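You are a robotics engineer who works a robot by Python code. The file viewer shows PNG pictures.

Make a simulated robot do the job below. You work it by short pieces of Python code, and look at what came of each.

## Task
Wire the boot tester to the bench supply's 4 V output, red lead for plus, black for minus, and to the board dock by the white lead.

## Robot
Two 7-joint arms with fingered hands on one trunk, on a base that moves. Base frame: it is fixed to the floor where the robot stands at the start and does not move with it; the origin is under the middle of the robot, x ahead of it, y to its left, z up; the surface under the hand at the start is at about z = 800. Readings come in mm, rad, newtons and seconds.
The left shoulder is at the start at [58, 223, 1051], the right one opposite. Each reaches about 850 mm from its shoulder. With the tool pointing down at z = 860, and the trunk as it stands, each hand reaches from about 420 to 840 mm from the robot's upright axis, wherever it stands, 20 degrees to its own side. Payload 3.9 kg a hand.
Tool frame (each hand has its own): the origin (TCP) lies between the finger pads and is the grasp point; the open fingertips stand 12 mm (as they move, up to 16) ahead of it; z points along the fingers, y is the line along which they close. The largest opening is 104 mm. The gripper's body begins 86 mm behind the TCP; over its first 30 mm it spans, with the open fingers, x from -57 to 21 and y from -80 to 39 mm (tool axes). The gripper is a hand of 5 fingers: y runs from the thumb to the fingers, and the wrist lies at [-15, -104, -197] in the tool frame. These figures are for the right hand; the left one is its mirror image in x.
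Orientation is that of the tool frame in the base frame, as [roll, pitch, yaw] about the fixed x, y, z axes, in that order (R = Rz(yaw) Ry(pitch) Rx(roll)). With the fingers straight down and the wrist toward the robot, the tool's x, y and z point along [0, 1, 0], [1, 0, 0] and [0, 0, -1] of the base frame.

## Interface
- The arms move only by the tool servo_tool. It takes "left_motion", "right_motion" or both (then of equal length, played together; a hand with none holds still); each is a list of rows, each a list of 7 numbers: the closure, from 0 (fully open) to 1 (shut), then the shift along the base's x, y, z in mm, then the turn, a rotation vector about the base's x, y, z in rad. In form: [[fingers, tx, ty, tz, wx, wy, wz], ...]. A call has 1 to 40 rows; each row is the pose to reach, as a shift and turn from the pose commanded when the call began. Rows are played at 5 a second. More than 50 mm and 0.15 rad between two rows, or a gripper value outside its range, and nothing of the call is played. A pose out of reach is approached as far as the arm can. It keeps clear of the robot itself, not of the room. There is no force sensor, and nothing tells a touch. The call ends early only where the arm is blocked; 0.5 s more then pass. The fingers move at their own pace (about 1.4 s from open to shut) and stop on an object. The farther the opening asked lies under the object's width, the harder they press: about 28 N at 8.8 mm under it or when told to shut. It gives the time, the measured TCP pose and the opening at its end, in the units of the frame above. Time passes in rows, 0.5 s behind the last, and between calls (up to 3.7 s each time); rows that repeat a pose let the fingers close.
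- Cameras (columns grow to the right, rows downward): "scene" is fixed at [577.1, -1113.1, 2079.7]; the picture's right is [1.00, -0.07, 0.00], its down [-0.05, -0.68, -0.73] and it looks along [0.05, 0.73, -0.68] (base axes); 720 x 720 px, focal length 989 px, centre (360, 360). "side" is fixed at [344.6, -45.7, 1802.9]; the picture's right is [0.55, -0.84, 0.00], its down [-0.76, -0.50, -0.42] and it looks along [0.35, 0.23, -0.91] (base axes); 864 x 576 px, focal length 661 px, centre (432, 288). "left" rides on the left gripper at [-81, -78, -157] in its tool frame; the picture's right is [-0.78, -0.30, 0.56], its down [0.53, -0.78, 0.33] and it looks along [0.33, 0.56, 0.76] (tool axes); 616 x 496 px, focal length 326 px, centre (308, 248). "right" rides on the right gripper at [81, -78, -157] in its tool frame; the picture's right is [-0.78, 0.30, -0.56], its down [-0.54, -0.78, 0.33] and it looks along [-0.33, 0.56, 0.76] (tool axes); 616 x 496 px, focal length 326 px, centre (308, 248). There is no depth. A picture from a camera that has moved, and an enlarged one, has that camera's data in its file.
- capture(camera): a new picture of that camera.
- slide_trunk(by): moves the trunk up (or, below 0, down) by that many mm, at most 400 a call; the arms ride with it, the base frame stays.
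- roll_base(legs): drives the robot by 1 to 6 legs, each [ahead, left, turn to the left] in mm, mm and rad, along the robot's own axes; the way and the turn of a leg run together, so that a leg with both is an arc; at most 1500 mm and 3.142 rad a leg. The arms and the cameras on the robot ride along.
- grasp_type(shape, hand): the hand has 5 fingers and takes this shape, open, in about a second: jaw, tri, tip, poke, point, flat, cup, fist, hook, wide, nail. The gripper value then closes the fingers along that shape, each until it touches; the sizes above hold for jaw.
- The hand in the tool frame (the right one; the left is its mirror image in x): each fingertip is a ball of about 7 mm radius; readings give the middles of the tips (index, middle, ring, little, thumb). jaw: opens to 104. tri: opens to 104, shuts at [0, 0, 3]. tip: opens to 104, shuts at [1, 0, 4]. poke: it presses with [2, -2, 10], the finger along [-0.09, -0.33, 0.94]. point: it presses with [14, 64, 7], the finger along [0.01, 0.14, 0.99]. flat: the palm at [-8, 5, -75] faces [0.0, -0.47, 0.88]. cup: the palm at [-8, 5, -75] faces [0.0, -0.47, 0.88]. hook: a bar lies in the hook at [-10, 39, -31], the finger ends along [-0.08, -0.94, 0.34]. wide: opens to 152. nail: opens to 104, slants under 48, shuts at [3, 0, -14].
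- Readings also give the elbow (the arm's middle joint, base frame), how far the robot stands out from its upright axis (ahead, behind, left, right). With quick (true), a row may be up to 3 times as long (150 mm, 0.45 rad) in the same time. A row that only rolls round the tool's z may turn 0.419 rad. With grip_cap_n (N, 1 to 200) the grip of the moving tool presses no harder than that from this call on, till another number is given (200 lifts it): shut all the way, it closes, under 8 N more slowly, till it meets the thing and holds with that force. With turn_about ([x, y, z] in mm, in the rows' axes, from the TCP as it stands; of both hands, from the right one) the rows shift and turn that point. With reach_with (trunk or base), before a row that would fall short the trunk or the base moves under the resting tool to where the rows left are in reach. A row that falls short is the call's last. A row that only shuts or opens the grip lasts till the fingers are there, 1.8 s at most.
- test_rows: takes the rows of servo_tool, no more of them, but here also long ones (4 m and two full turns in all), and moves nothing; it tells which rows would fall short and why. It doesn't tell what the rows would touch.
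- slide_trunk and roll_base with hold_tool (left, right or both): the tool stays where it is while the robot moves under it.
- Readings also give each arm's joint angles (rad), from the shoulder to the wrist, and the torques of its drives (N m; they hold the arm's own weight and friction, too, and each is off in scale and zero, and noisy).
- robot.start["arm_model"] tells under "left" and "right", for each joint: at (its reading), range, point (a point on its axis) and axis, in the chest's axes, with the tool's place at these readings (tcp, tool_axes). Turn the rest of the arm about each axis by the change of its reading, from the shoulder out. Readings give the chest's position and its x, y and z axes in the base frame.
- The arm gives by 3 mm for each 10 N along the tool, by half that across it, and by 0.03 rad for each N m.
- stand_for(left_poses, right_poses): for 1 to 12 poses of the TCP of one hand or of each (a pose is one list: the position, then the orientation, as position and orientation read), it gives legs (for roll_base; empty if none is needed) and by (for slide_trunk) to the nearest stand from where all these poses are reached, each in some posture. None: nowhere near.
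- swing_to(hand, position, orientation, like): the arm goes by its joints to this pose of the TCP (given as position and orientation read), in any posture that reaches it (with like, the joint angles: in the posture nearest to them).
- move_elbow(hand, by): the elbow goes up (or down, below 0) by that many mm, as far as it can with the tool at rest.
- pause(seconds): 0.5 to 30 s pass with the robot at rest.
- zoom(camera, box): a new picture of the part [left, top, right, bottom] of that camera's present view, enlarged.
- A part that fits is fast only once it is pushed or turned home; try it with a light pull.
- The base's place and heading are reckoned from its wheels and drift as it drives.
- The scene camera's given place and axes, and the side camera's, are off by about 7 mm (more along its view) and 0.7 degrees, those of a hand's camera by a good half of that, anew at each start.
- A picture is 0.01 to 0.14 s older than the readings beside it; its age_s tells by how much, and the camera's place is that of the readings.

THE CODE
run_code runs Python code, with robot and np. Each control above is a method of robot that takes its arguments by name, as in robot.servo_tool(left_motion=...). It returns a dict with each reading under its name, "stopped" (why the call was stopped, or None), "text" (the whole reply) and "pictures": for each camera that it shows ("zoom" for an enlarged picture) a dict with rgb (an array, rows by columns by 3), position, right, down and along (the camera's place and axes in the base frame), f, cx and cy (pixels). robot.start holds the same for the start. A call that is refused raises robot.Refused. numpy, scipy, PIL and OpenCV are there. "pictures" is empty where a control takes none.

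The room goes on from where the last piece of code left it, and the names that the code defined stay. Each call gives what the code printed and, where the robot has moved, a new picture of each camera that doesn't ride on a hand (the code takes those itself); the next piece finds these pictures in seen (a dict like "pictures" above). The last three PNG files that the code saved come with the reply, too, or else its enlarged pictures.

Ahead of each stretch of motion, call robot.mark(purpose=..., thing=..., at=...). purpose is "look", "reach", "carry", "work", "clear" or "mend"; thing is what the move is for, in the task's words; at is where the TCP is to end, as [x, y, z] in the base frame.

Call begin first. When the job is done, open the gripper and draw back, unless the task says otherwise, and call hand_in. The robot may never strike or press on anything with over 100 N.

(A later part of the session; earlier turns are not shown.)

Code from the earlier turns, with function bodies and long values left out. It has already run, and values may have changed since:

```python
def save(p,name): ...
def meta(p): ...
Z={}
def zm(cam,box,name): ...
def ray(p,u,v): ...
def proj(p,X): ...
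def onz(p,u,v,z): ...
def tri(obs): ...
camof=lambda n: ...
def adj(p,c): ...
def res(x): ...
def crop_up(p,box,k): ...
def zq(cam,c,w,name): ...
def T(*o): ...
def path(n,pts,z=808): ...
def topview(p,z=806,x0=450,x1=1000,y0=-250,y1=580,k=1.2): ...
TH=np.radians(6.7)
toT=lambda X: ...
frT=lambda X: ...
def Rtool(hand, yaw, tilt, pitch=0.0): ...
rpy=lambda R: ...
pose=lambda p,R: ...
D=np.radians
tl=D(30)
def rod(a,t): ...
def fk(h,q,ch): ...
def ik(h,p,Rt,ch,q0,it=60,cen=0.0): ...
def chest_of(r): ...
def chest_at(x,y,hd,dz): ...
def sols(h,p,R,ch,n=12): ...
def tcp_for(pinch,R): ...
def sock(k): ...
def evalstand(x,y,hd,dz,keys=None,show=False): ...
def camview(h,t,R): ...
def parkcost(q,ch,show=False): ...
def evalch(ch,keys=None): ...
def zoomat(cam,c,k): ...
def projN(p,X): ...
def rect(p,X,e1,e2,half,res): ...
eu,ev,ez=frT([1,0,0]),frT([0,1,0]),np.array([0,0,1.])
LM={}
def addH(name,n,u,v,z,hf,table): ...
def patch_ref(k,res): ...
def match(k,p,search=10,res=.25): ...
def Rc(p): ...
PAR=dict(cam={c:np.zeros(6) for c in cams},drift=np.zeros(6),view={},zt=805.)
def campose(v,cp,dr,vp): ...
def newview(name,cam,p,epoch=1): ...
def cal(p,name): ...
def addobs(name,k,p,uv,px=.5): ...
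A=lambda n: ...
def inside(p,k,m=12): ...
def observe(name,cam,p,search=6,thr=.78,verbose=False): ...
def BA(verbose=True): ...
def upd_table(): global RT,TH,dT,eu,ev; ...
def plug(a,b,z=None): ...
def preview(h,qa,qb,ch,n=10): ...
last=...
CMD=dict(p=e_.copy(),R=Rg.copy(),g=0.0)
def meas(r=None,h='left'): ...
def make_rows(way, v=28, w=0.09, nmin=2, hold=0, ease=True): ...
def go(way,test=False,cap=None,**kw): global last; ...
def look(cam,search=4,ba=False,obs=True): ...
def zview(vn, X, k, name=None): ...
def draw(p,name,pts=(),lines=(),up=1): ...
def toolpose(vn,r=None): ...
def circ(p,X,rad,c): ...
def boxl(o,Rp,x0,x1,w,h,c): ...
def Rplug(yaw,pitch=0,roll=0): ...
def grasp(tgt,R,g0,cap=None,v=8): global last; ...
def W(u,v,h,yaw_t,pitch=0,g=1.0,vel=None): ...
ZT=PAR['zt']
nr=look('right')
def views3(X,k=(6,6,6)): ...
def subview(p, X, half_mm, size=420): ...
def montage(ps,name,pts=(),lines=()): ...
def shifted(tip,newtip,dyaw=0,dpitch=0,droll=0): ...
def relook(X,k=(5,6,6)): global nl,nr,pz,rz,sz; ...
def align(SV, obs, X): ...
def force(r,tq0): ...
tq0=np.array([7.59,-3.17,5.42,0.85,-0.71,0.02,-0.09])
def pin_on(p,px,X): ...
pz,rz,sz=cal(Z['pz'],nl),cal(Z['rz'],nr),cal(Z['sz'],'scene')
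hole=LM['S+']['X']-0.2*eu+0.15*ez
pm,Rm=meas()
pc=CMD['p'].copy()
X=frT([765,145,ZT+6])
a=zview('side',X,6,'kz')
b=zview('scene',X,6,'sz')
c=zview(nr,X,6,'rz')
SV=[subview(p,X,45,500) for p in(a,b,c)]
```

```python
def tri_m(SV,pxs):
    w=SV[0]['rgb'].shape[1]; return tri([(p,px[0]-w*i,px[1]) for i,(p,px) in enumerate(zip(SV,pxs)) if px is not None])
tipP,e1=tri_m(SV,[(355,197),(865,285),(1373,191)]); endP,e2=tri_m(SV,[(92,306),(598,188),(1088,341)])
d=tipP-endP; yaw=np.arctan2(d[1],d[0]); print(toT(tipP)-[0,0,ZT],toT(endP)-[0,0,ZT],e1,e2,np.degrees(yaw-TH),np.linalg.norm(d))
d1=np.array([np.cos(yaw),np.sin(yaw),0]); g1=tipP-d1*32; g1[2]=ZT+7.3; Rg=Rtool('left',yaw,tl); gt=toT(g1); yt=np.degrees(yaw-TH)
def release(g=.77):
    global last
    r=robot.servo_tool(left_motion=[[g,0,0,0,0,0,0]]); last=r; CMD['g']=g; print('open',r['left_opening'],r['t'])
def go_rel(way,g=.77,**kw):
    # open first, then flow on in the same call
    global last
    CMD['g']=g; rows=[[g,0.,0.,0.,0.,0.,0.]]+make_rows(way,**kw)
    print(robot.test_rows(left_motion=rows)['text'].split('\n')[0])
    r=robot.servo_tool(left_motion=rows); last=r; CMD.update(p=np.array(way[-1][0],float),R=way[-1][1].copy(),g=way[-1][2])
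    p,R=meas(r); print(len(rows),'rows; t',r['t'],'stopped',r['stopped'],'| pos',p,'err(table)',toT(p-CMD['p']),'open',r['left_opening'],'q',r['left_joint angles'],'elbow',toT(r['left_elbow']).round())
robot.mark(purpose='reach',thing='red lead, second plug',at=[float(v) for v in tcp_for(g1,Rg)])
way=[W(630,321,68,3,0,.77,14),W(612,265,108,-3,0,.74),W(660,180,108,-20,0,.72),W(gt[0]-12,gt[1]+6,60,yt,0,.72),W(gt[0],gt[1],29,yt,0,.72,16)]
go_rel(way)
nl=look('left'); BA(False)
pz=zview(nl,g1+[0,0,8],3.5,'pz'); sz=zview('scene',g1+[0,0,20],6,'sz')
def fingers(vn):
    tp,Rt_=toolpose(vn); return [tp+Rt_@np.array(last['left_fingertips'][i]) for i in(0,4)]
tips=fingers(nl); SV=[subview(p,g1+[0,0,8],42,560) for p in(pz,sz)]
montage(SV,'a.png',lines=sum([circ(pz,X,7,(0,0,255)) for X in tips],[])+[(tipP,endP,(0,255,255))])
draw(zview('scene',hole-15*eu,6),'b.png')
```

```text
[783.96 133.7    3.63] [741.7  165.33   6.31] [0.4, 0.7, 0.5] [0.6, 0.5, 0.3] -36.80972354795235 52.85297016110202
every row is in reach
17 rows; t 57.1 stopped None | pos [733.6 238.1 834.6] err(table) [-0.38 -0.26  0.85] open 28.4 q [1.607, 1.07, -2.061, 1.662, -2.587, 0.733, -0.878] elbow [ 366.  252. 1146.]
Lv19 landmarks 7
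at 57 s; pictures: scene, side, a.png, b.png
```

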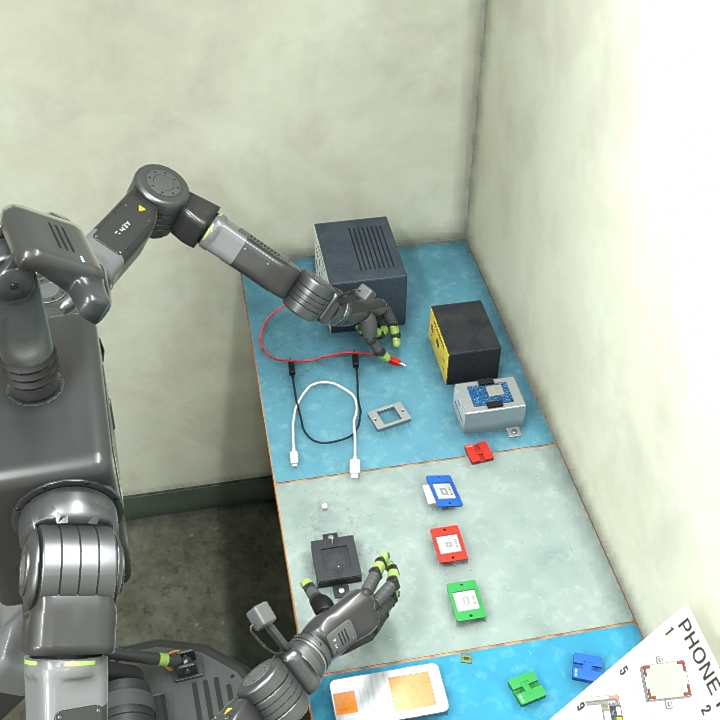

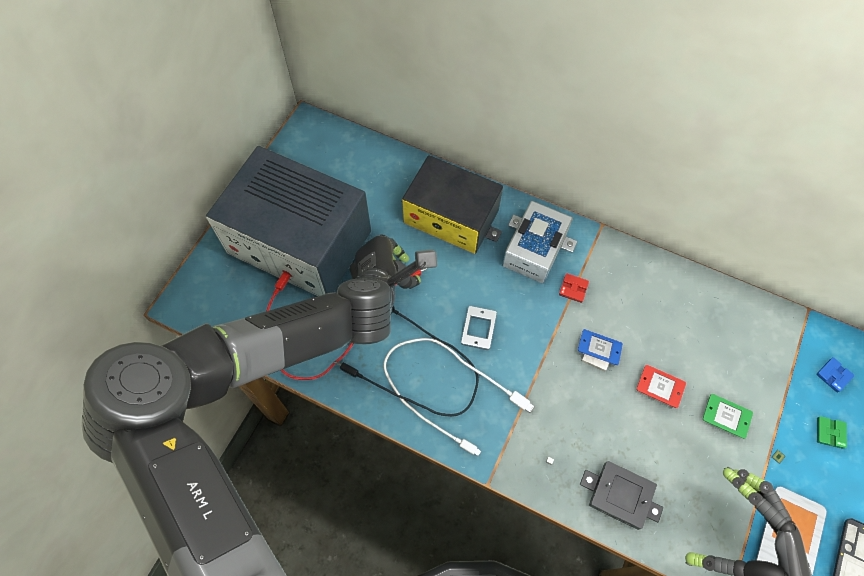

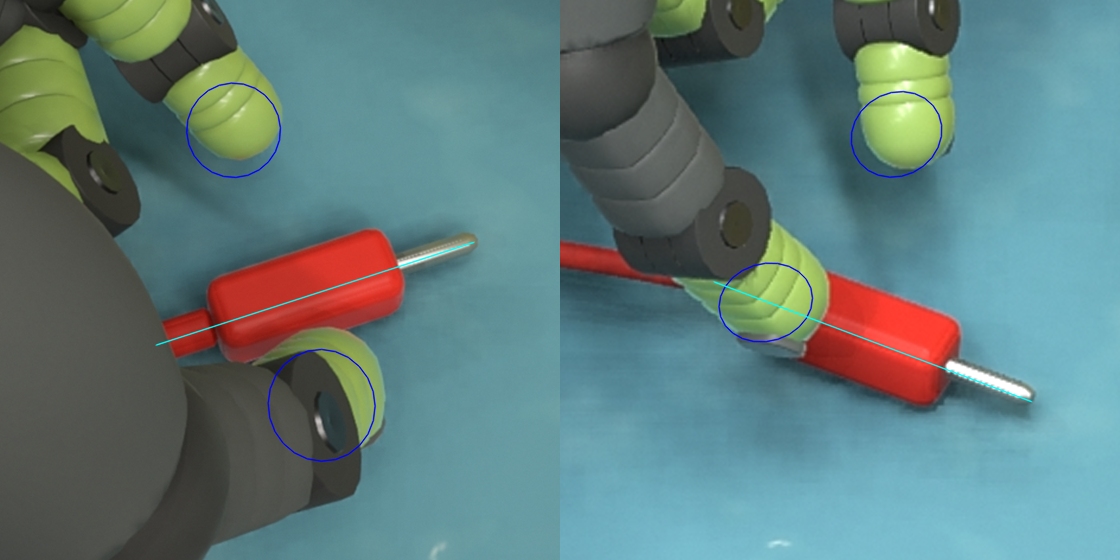

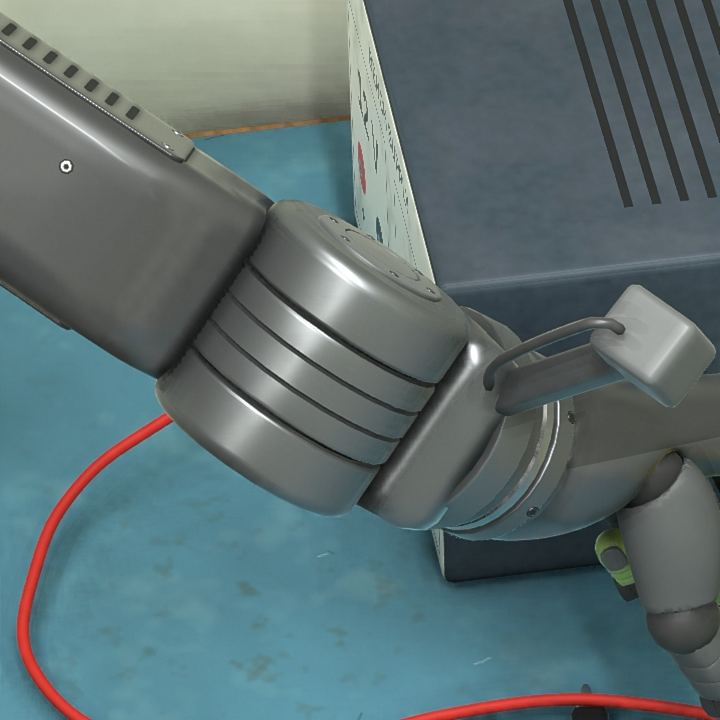

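```python
ks=subview(cal(Z['kz'],'side'),frT([765,145,ZT+6]),45,500)
tipP,e1=tri([(SV[0],478,240),(SV[1],1035-560,397),(ks,355,197)]); rootP,e2=tri([(SV[0],399,264),(SV[1],948-560,366),(ks,288,223)])
endP=onz(ks,92,306,ZT+6); d=tipP-endP; yaw=np.arctan2(d[1],d[0]); print(toT(tipP)-[0,0,ZT],toT(rootP)-[0,0,ZT],e1,e2,np.degrees(yaw-TH))
PINCH=np.array([-1,-.7,4.])
def grasp_target(g1,Rg):
    tp,Rt_=toolpose(nl); off=tp-CMD['p']; print('offset',off); return tcp_for(g1,Rg)-off*.7
d1=np.array([np.cos(yaw),np.sin(yaw),0]); g1=tipP-d1*32; g1[2]=ZT+7.0; Rg=Rtool('left',yaw,tl)
grasp(grasp_target(g1,Rg),Rg,.76)
nl=look('left',obs=False)
pz=zview(nl,g1+d1*8,4,'pz'); sz=zview('scene',g1+[0,0,10],6,'sz')
montage([subview(p,g1+d1*5,36,520) for p in(pz,sz)],'a.png',lines=[(tipP,endP,(0,255,255))])
```

```text
[784.01 133.19   4.8 ] [772.99 141.24   6.05] [0.1, 0.3, 0.5] [0.4, 0.3, 0.1] -37.699277697136864
offset [-0.68 -1.46  0.77]
7 rows; t 59.1 None pos [735.8 240.9 812.2] err [0.63 0.92 0.99] open 12.4 tips [[-0.5, 12.6, 4.6], [8.9, -3.9, -48.6], [24.4, -6.9, -55.6], [36.2, -8.6, -62.3], [0.1, -14.1, 3.0]] tq [11.85, -0.47, 4.92, 1.16, -0.36, -0.12, -0.14]
at 59 s; pictures: scene, side, a.png
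```

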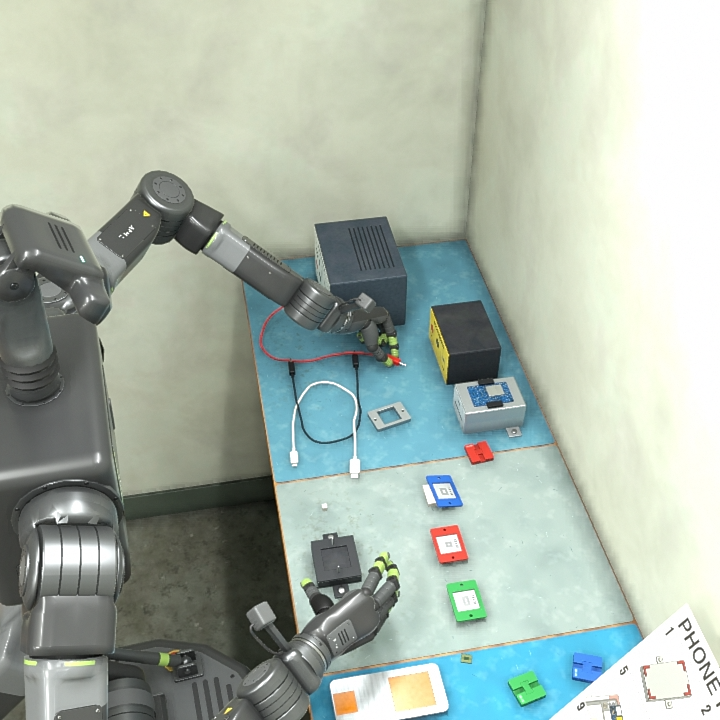

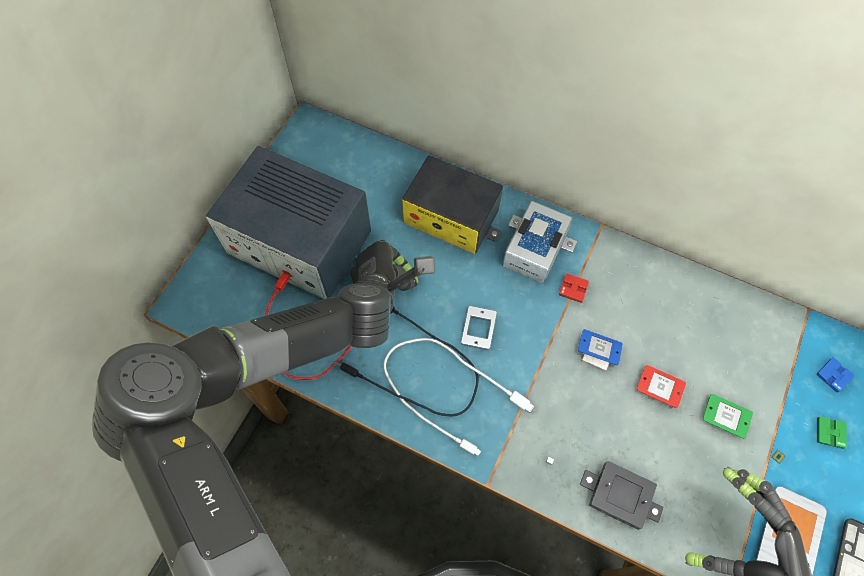

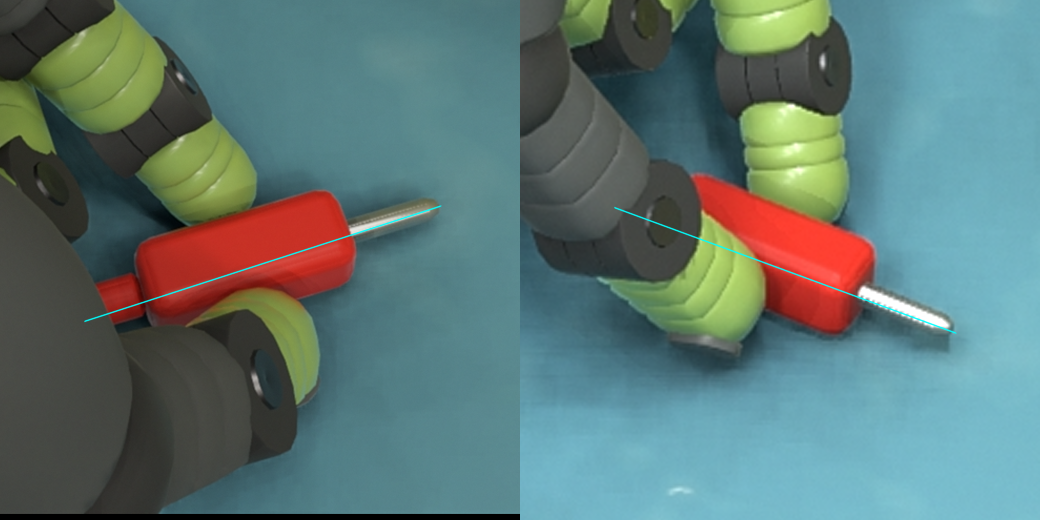

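```python
r=robot.capture(camera='left'); print(r['text'])
pz=zview(nl,g1+d1*8,4,'pz'); sz=zview('scene',g1+[0,0,10],6,'sz'); nr=look('right',obs=False); rz=zview(nr,g1,6,'rz')
montage([subview(p,g1+d1*5,36,520) for p in(pz,sz,rz)],'a.png')
```

```text
taken
at 59 s; pictures: a.png
```

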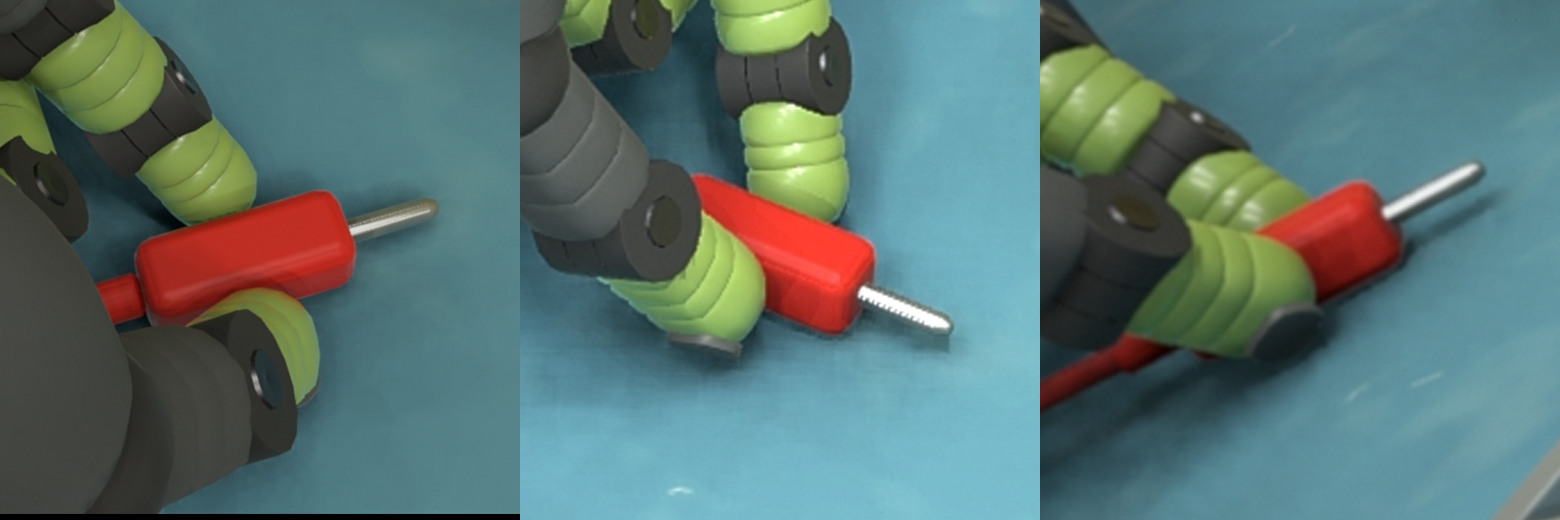

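```python
robot.mark(purpose='carry',thing='red lead, second plug, to the tester plus socket',at=[float(v) for v in tcp_for(LM['T+']['X']-18*eu,Rtool('left',TH,tl))])
go([(CMD['p']+[0,0,1.6],CMD['R'],1.0)],hold=2)
nl=look('left',obs=False)
pz=zview(nl,g1+d1*8,4,'pz'); sz=zview('scene',g1+[0,0,10],6,'sz'); rz=zview(nr,g1,6,'rz')
montage([subview(p,g1+d1*5,36,520) for p in(pz,sz,rz)],'a.png')
```

```text
4 rows; t 60.5 stopped None | pos [735.3 239.4 814.8] err(table) [ 0.07 -0.59  1.99] rot err deg [-0.28  0.07  0.3 ] open 5.0
  q [1.55, 1.049, -2.053, 1.611, -2.634, 0.689, -0.845] elbow [ 370.  249. 1136.] tips [-0.4, 8.6, 4.5] [0.3, -12.9, 2.7] tq [12.82, 0.44, 5.71, 0.85, -0.48, -0.12, -0.13]
at 61 s; pictures: scene, side, a.png
```

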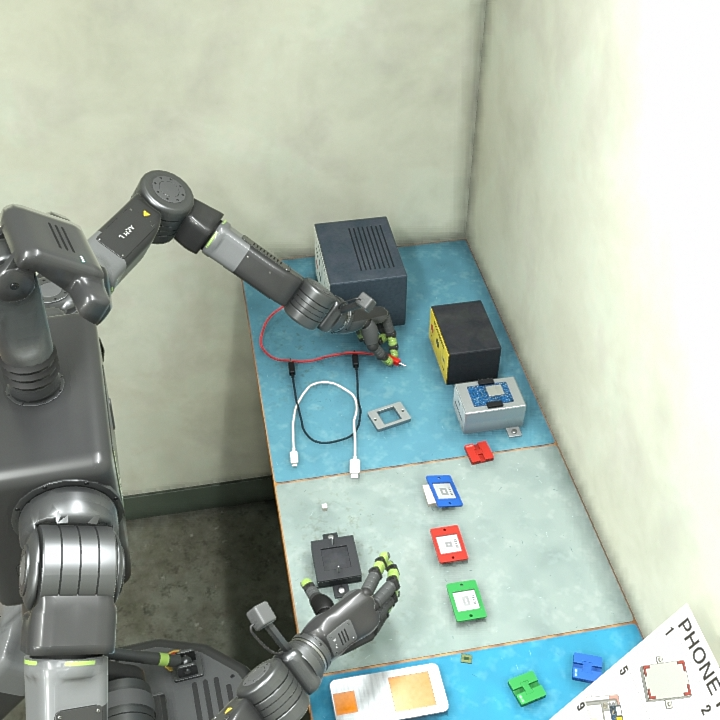

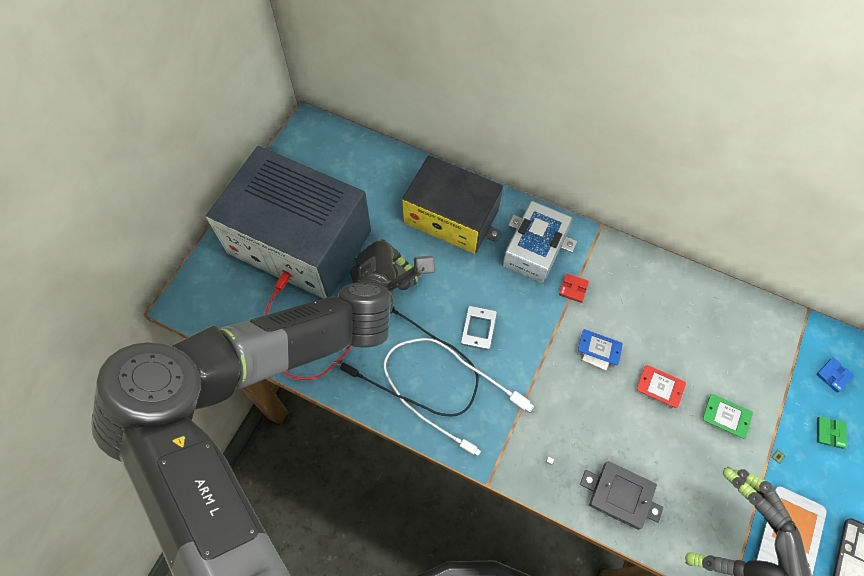

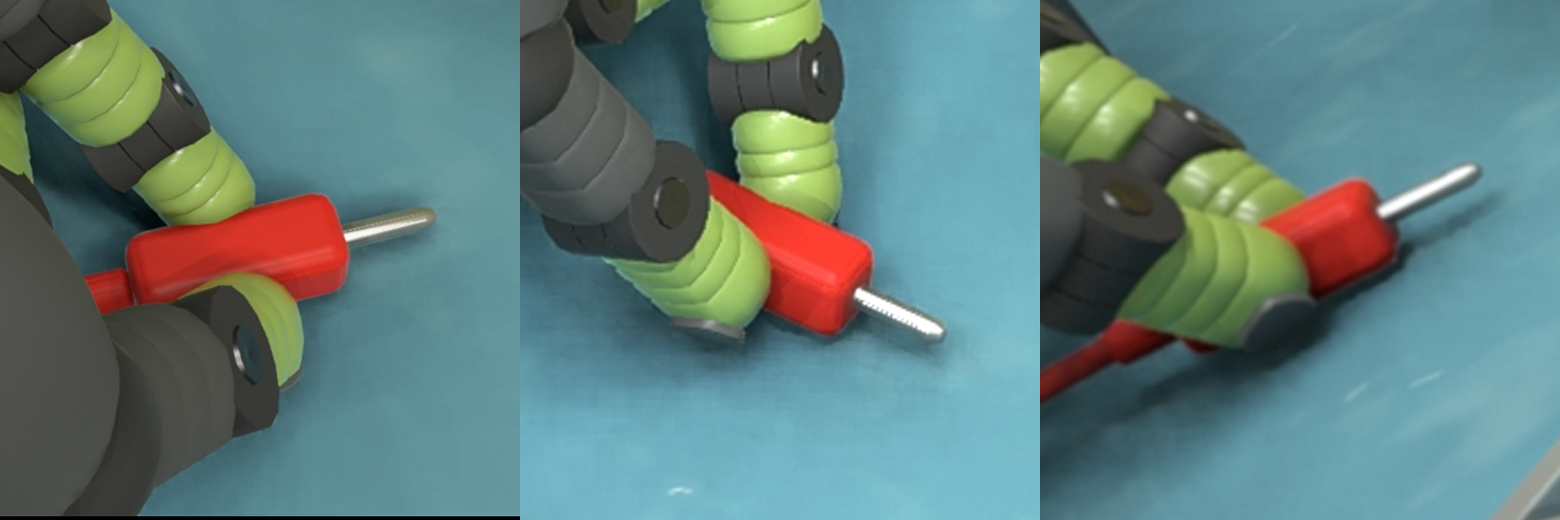

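```python
observe(nl,'left',Z[nl],4); observe(nr,'right',Z[nr],4); BA(False); upd_table(); ZT=PAR['zt']
SV=[subview(p,g1+d1*5,36,520) for p in(pz,sz,rz)]
def recal(sv,vn): return cal(sv,vn)
SV=[cal(SV[0],nl),cal(SV[1],'scene'),cal(SV[2],nr)]
tipP,e1=tri_m(SV,[(437,216),(945,334),(1481,169)]); rootP,e2=tri_m(SV,[(346,236),(857,294),(1380,212)]); endP,e3=tri_m(SV,[(92,293),None,(1115,352)])
print(toT(tipP)-[0,0,ZT],toT(rootP)-[0,0,ZT],toT(endP)-[0,0,ZT],e1,e2,e3)
tp,Rt_=toolpose(nl); d=tipP-endP; print('yaw',np.degrees(np.arctan2(d[1],d[0])-TH),'pitch',np.degrees(np.arcsin(d[2]/np.linalg.norm(d))))
d=tipP-rootP; print('yaw',np.degrees(np.arctan2(d[1],d[0])-TH),'pitch',np.degrees(np.arcsin(d[2]/np.linalg.norm(d))))
INH=dict(tip=Rt_.T@(tipP-tp),R=Rt_.T@Rplug(TH+D(-42.5),D(-1))); print(INH['tip'])
def hand_for(tipw,yaw_t=0,pitch=0,roll=0):
    R=Rplug(TH+D(yaw_t),D(pitch),D(roll))@INH['R'].T; return np.array(tipw)-R@INH['tip'],R
hole=LM['T+']['X']-0.2*eu+0.1*ez
pa,Ra=hand_for(hole-8*eu); pb,Rb=hand_for(hole-30*eu-8*ev-2*ez,-8)
way=[(CMD['p']+[0,0,16]+3*eu,CMD['R'],1.0,9),(pb,Rb,1.0,14),(pa,Ra,1.0,9)]
go(way,test=True); go(way)
nl=look('left'); nr=look('right'); BA(False)
pz,rz,sz=views3(hole-12*eu,(4,6,6))
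SV=[subview(p,hole-24*eu,32,600) for p in(pz,rz,sz)]
montage(SV,'a.png',lines=[(hole,hole-60*eu,(0,255,0))])
```

```text
[782.28 132.85   6.02] [771.78 141.53   7.78] [744.42 166.62   8.82] [0.2, 0.3, 0.2] [0.5, 0.2, 0.3] [1.7, 1.7]
yaw -41.729858769319996 pitch -3.164584230161069
yaw -39.57097566827335 pitch -7.358000595290497
[-24.87  -2.94  23.3 ]
13 rows: every row is in reach
left fingertips at the last pose, as now bent (base frame): [[778.0, 286.0, 846.0], [741.0, 267.0, 893.0], [725.0, 260.0, 892.0], [713.0, 257.0, 891.0], [781.0, 264.0, 848.0]]
13 rows; t 63.6 stopped None | pos [776.5 276.1 850.1] err(table) [-0.26 -0.88  0.24] rot err deg [-0.22  0.14 -0.23] open 5.0
  q [1.56, 0.763, -1.946, 1.356, -2.379, 1.279, -0.475] elbow [ 446.  192. 1135.] tips [-0.4, 8.6, 4.5] [0.3, -12.9, 2.7] tq [16.01, -0.45, 4.95, 0.37, -0.81, 0.14, -0.09]
Lv23 landmarks 5
Rv24 landmarks 13
at 64 s; pictures: scene, side, a.png
```

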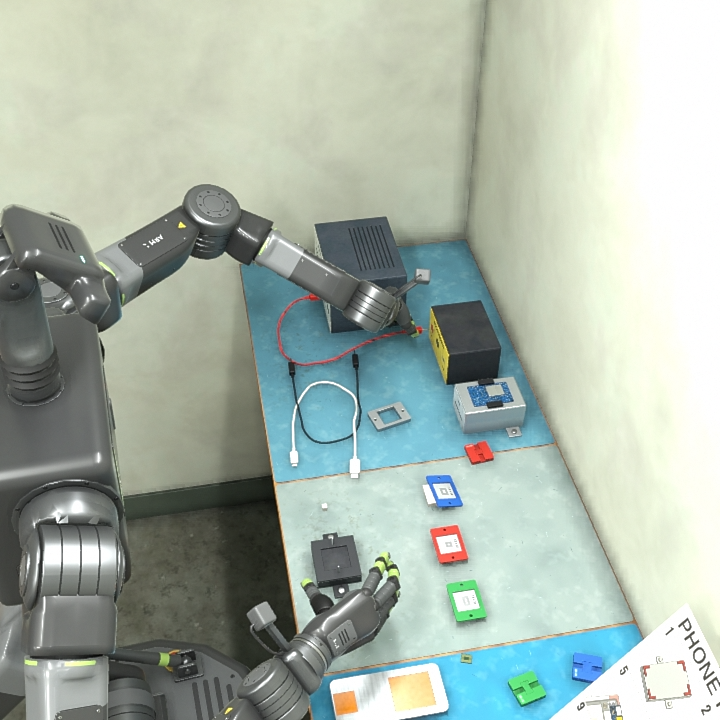

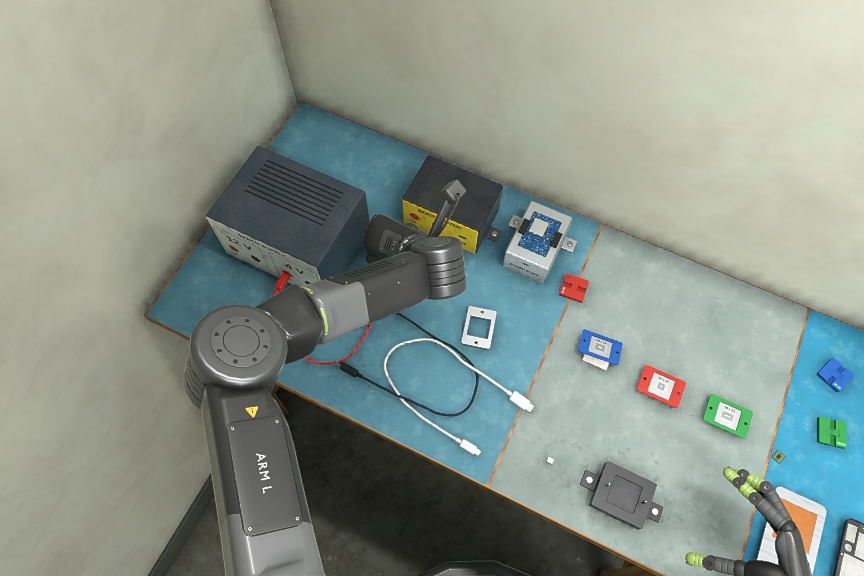

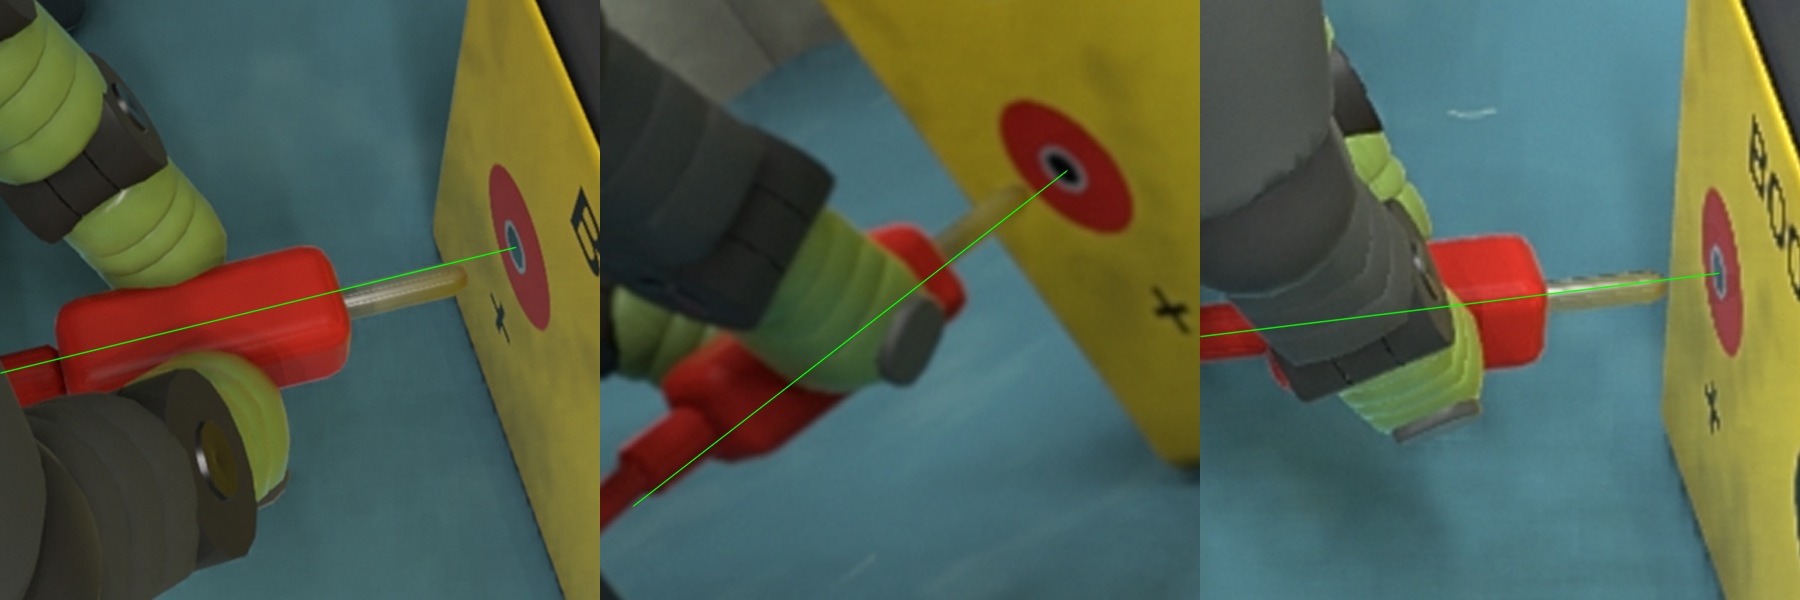

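```python
tip,root,rear=align(SV,[((516,246),(468,274),(346,306),(62,368)),((1064,168),(1030,190),(938,258),(700,422)),((1719,274),(1668,284),(1548,296),None)],hole)
d=toT(tip-rear); dy=np.degrees(np.arctan2(d[1],d[0])); dp=np.degrees(np.arctan2(d[2],d[0])); print(dy,dp)
p_,R_=shifted(tip,hole-2.0*eu,-dy+1.0,-dp)
go([(p_,R_,1.0)],v=3,nmin=3); tq0=np.array(last['left_joint torques'])
relook(hole-10*eu)
SV=[subview(p,hole-8*eu,14) for p in(pz,rz,sz)]
montage(SV,'a.png')
```

```text
1 [-6.09 -2.15  1.08] [0.1, 0.2, 0.3]
2 [-19.43  -2.55   1.58] [0.4, 0.4, 0.4]
3 [-50.28  -2.41   2.86] [0.0, 0.0]
yaw 1.7 pitch -2.1
0.33523333484511997 -2.313976150257753
3 rows; t 64.6 stopped None | pos [780.1 280.  847.9] err(table) [-0.1   0.86  0.56] rot err deg [-0.18 -0.13  0.08] open 4.5
  q [1.545, 0.763, -1.946, 1.353, -2.416, 1.265, -0.419] elbow [ 447.  194. 1129.] tips [-0.4, 8.6, 4.5] [0.3, -12.9, 2.7] tq [15.67, 0.03, 5.14, 0.16, -0.67, 0.11, -0.1]
at 65 s; pictures: scene, side, a.png
```

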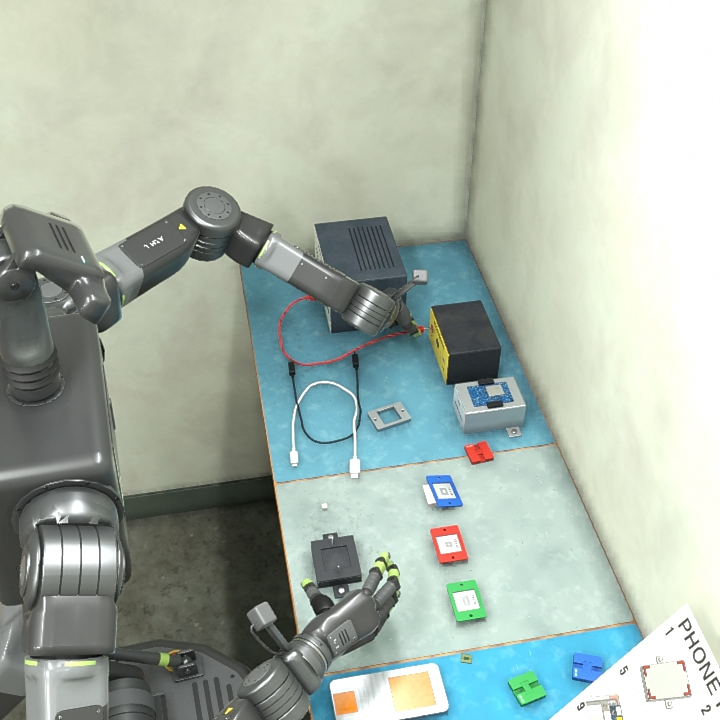

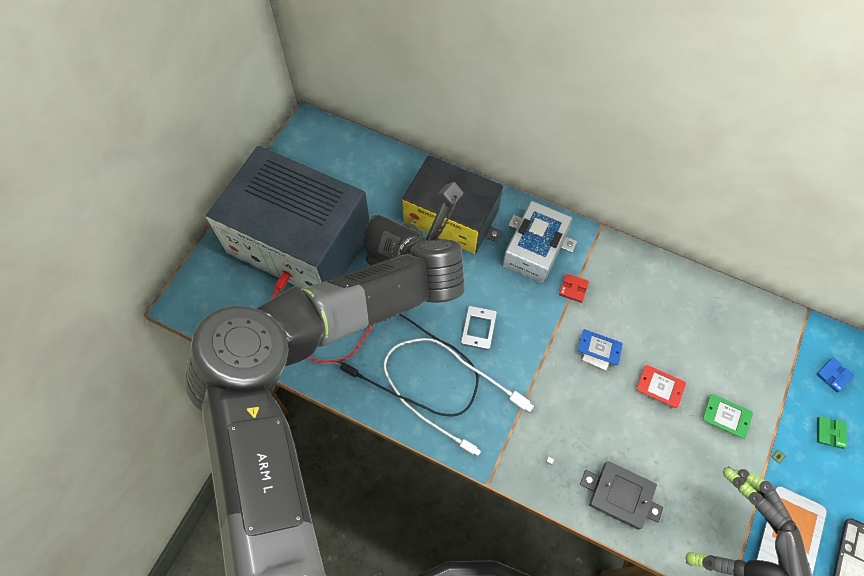

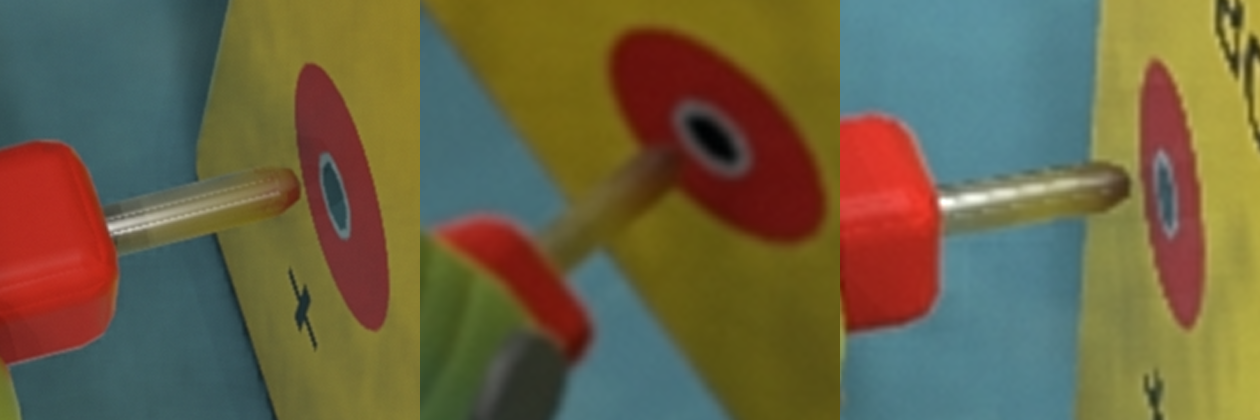

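```python
tip,root=align(SV,[((335,196),(300,184),(108,231)),((713,137),(682,152),(552,256)),((1165,194),(1131,183),(941,210))],hole)
p1,R_=shifted(tip,hole-1.0*eu)
p2=p1+eu*(1+14+5.0)-2.2*ev
robot.mark(purpose='work',thing='red plug into the tester plus socket',at=[float(v) for v in p1+15*eu])
go([(p1,R_,1.0,1.0),(p1+eu*5,R_,1.0,2),(p1+eu*12-0.9*ev,R_,1.0,3),(p2,R_,1.0,3)],hold=1); print(force(last,tq0))
relook(hole-15*eu,(4,6,6))
SV=[subview(p,hole-18*eu,28,520) for p in(pz,rz,sz)]
montage(SV,'a.png',lines=[(hole,hole-60*eu,(0,255,0))])
```

```text
1 [-1.97  1.2   0.21] [0.1, 0.2, 0.1]
2 [-14.98   0.38   0.43] [0.6, 0.9, 0.3]
yaw 3.6 pitch -1.0
12 rows; t 67.3 stopped None | pos [796.8 278.6 846.6] err(table) [-4.63  1.   -0.53] rot err deg [-0.09  0.12  0.47] open 3.2
  q [1.534, 0.705, -1.932, 1.255, -2.391, 1.248, -0.456] elbow [ 460.  180. 1128.] tips [-0.4, 8.6, 4.5] [1.0, -11.1, 1.8] tq [18.42, -3.84, 6.71, 0.13, -1.38, -1.37, -0.02]
(array([ 7.75, -2.01,  0.01]), array([ 0.39, -0.82, -0.38, -0.42, -0.01,  0.02, -0.08]))
at 67 s; pictures: scene, side, a.png
```

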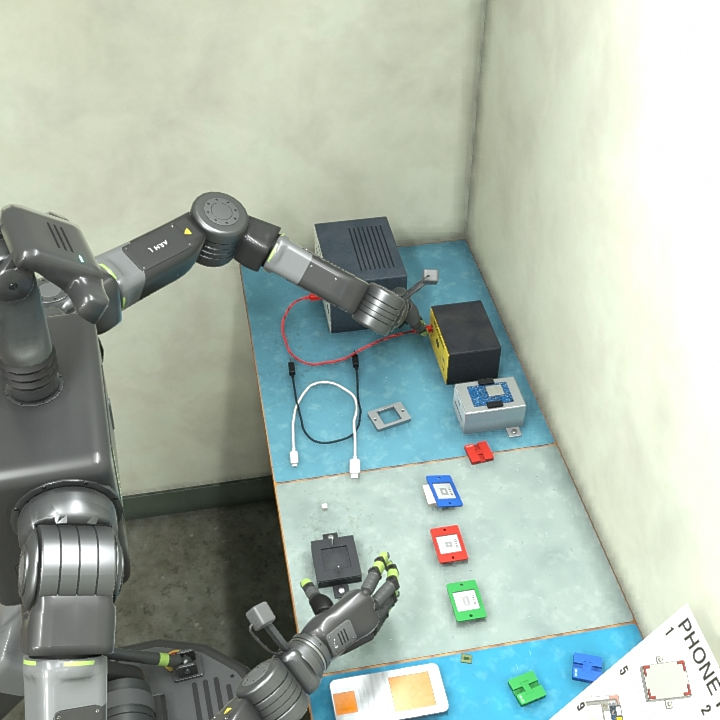

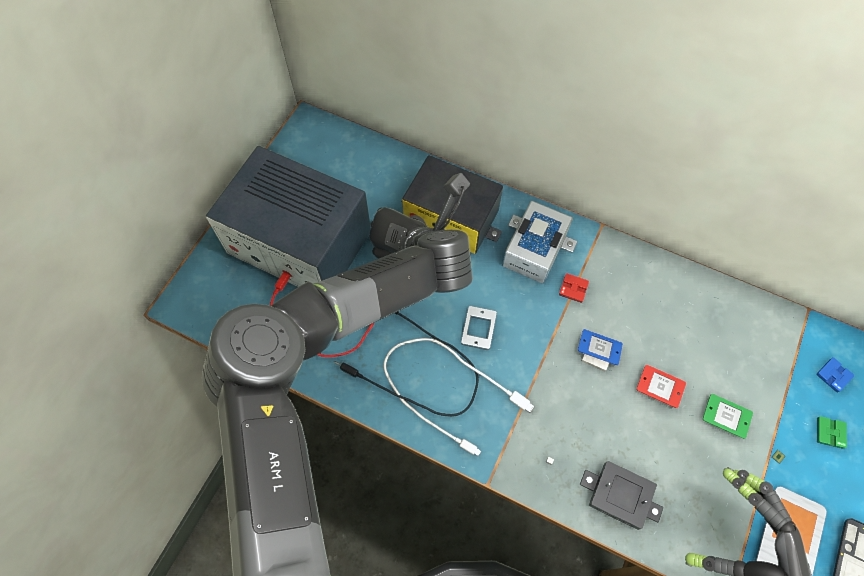

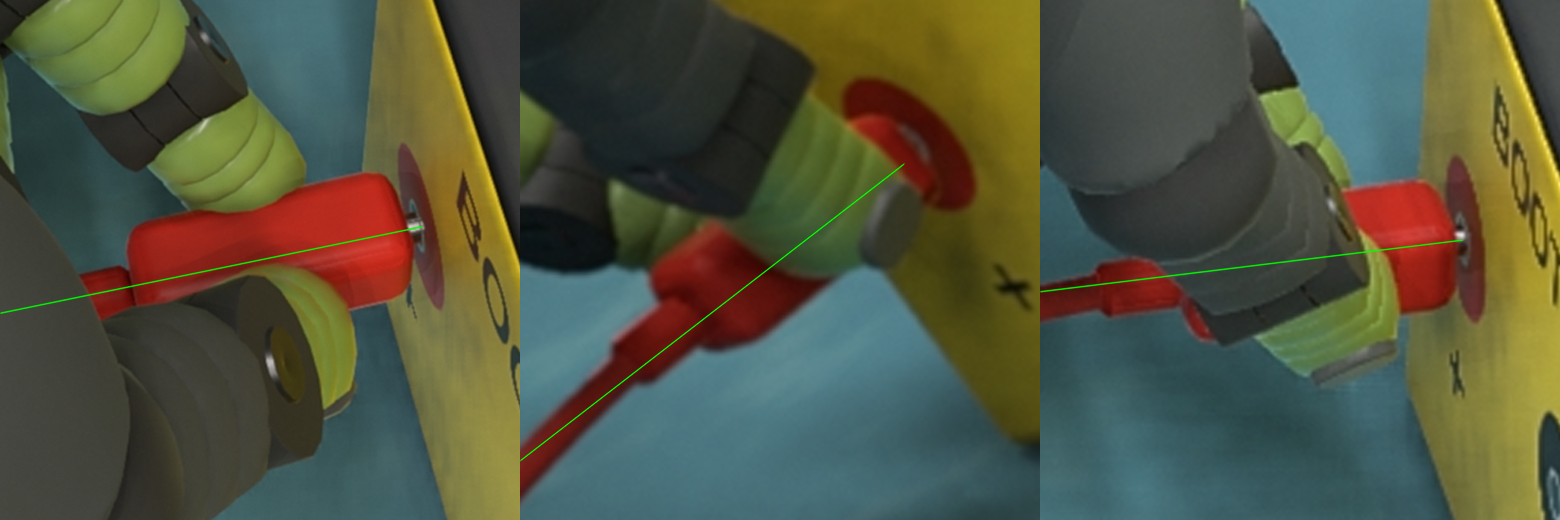

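```python
go([(CMD['p']+eu*3.5-0.8*ev,CMD['R'],1.0,1.8)],hold=1); print(force(last,tq0))
relook(hole-15*eu,(4,6,6))
SV=[subview(p,hole-10*eu,20,480) for p in(pz,rz,sz)]
montage(SV,'a.png')
X=frT([690,170,ZT+6]); draw(zview('scene',X,5),'b.png'); draw(zview(nr,frT([640,150,ZT+6]),3.5),'c.png')
```

```text
4 rows; t 68.2 stopped None | pos [799.3 281.  849.5] err(table) [-5.38  3.91  2.37] rot err deg [-0.09  0.12  0.52] open 3.2
  q [1.532, 0.696, -1.93, 1.237, -2.386, 1.244, -0.463] elbow [ 460.  178. 1129.] tips [-0.4, 8.6, 4.5] [1.0, -11.1, 1.8] tq [19.16, -4.48, 7.04, -0.09, -1.63, -1.74, 0.04]
(array([10.3 , -1.88, -0.17]), array([ 0.46, -0.95, -0.48, -0.47, -0.01,  0.02, -0.08]))
at 68 s; pictures: scene, side, a.png, b.png, c.png
```

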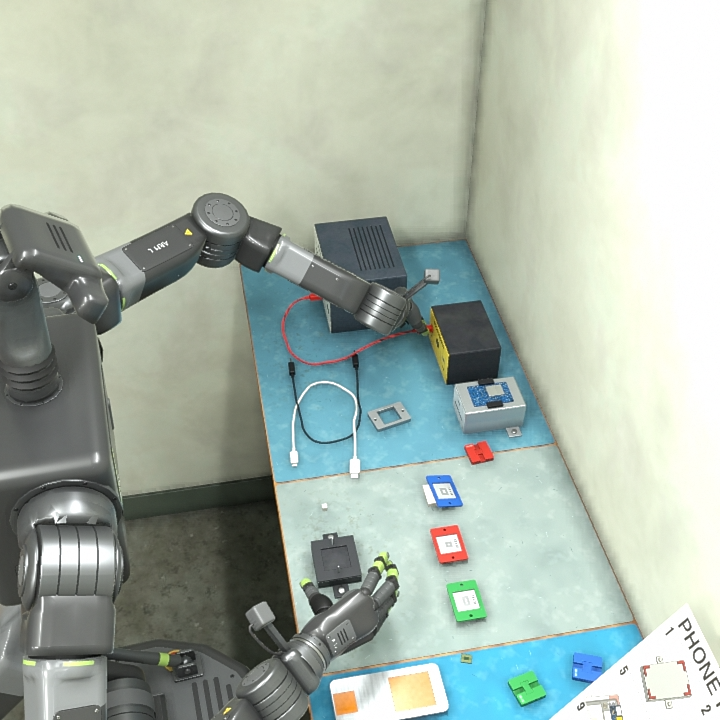

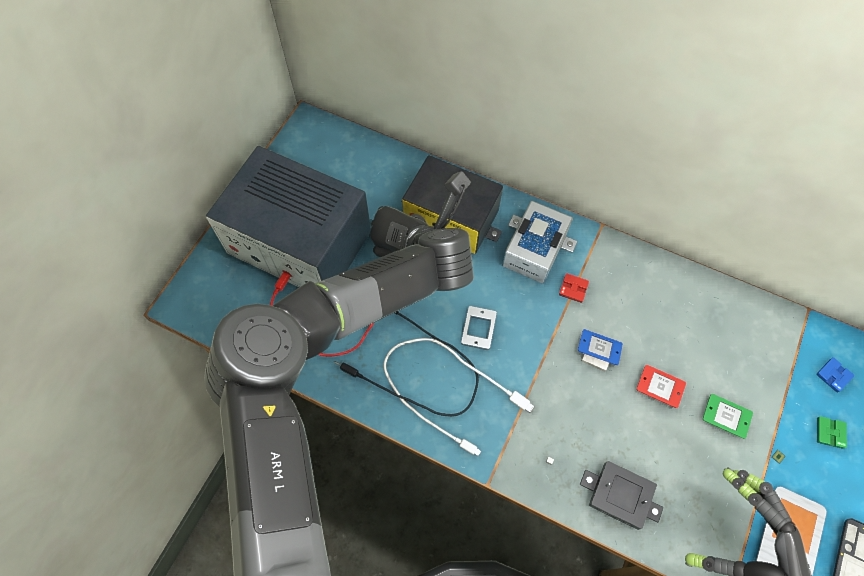

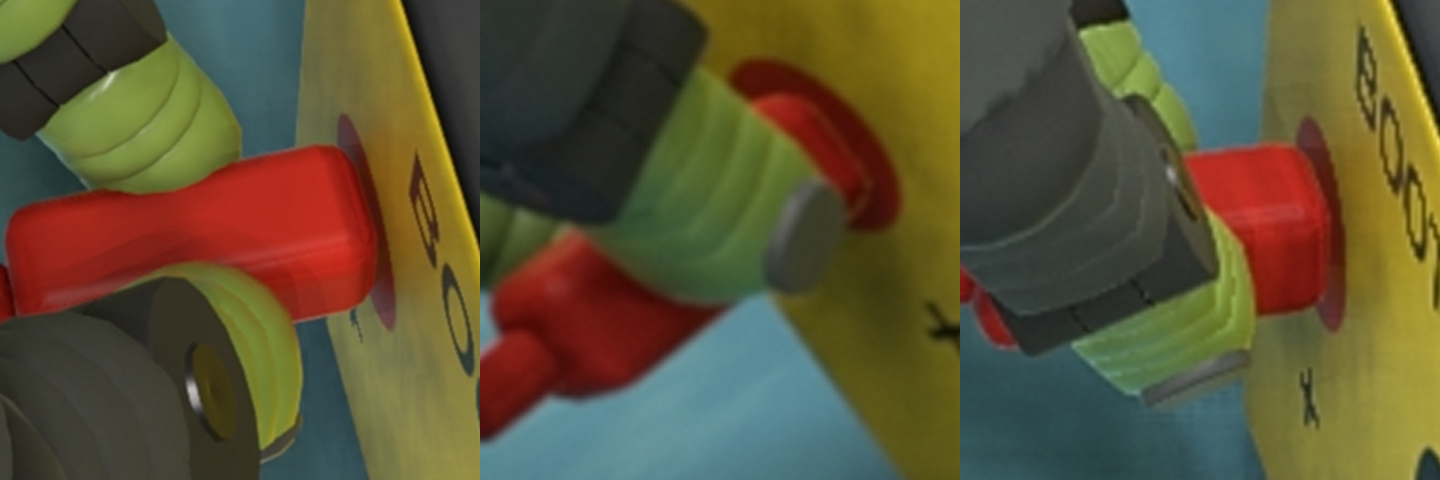

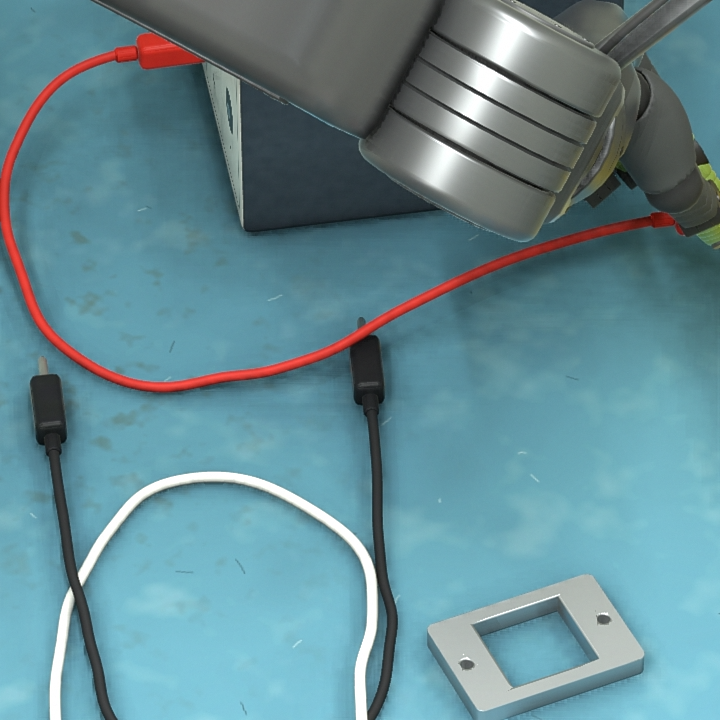

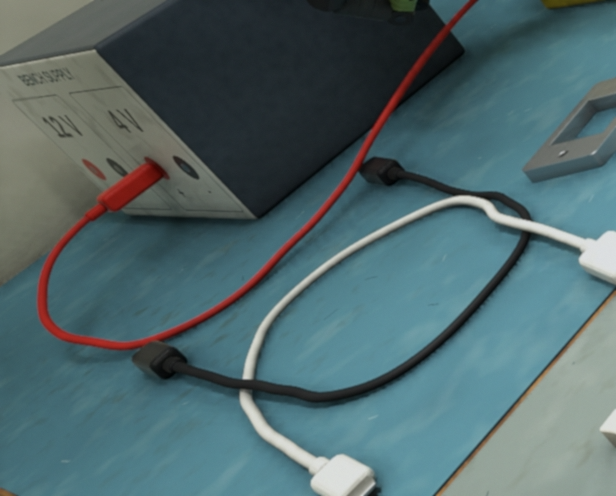

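```python
observe(nr,'right',Z[nr],4); BA(False)
X=frT([692,165,ZT+6]); a=zview('scene',X,6,'sz'); b=zview(nr,X,6,'rz')
SV=[subview(p,X,40,560) for p in(a,b)]
old=plug([('z_b',469,52)]+[('s_c',377,82)],[('z_b',629,145),('s_c',386,154)]); print(toT(old[0]),toT(old[1]),old[2:])
montage(SV,'a.png',lines=[(old[0],old[1],(0,255,255))])
```

```text
[694.11 192.44 807.21] [688.71 140.2  809.43] (np.float64(1.579871418178016), [0.2, 0.2, 0.5, 0.5])
at 68 s; pictures: a.png
```

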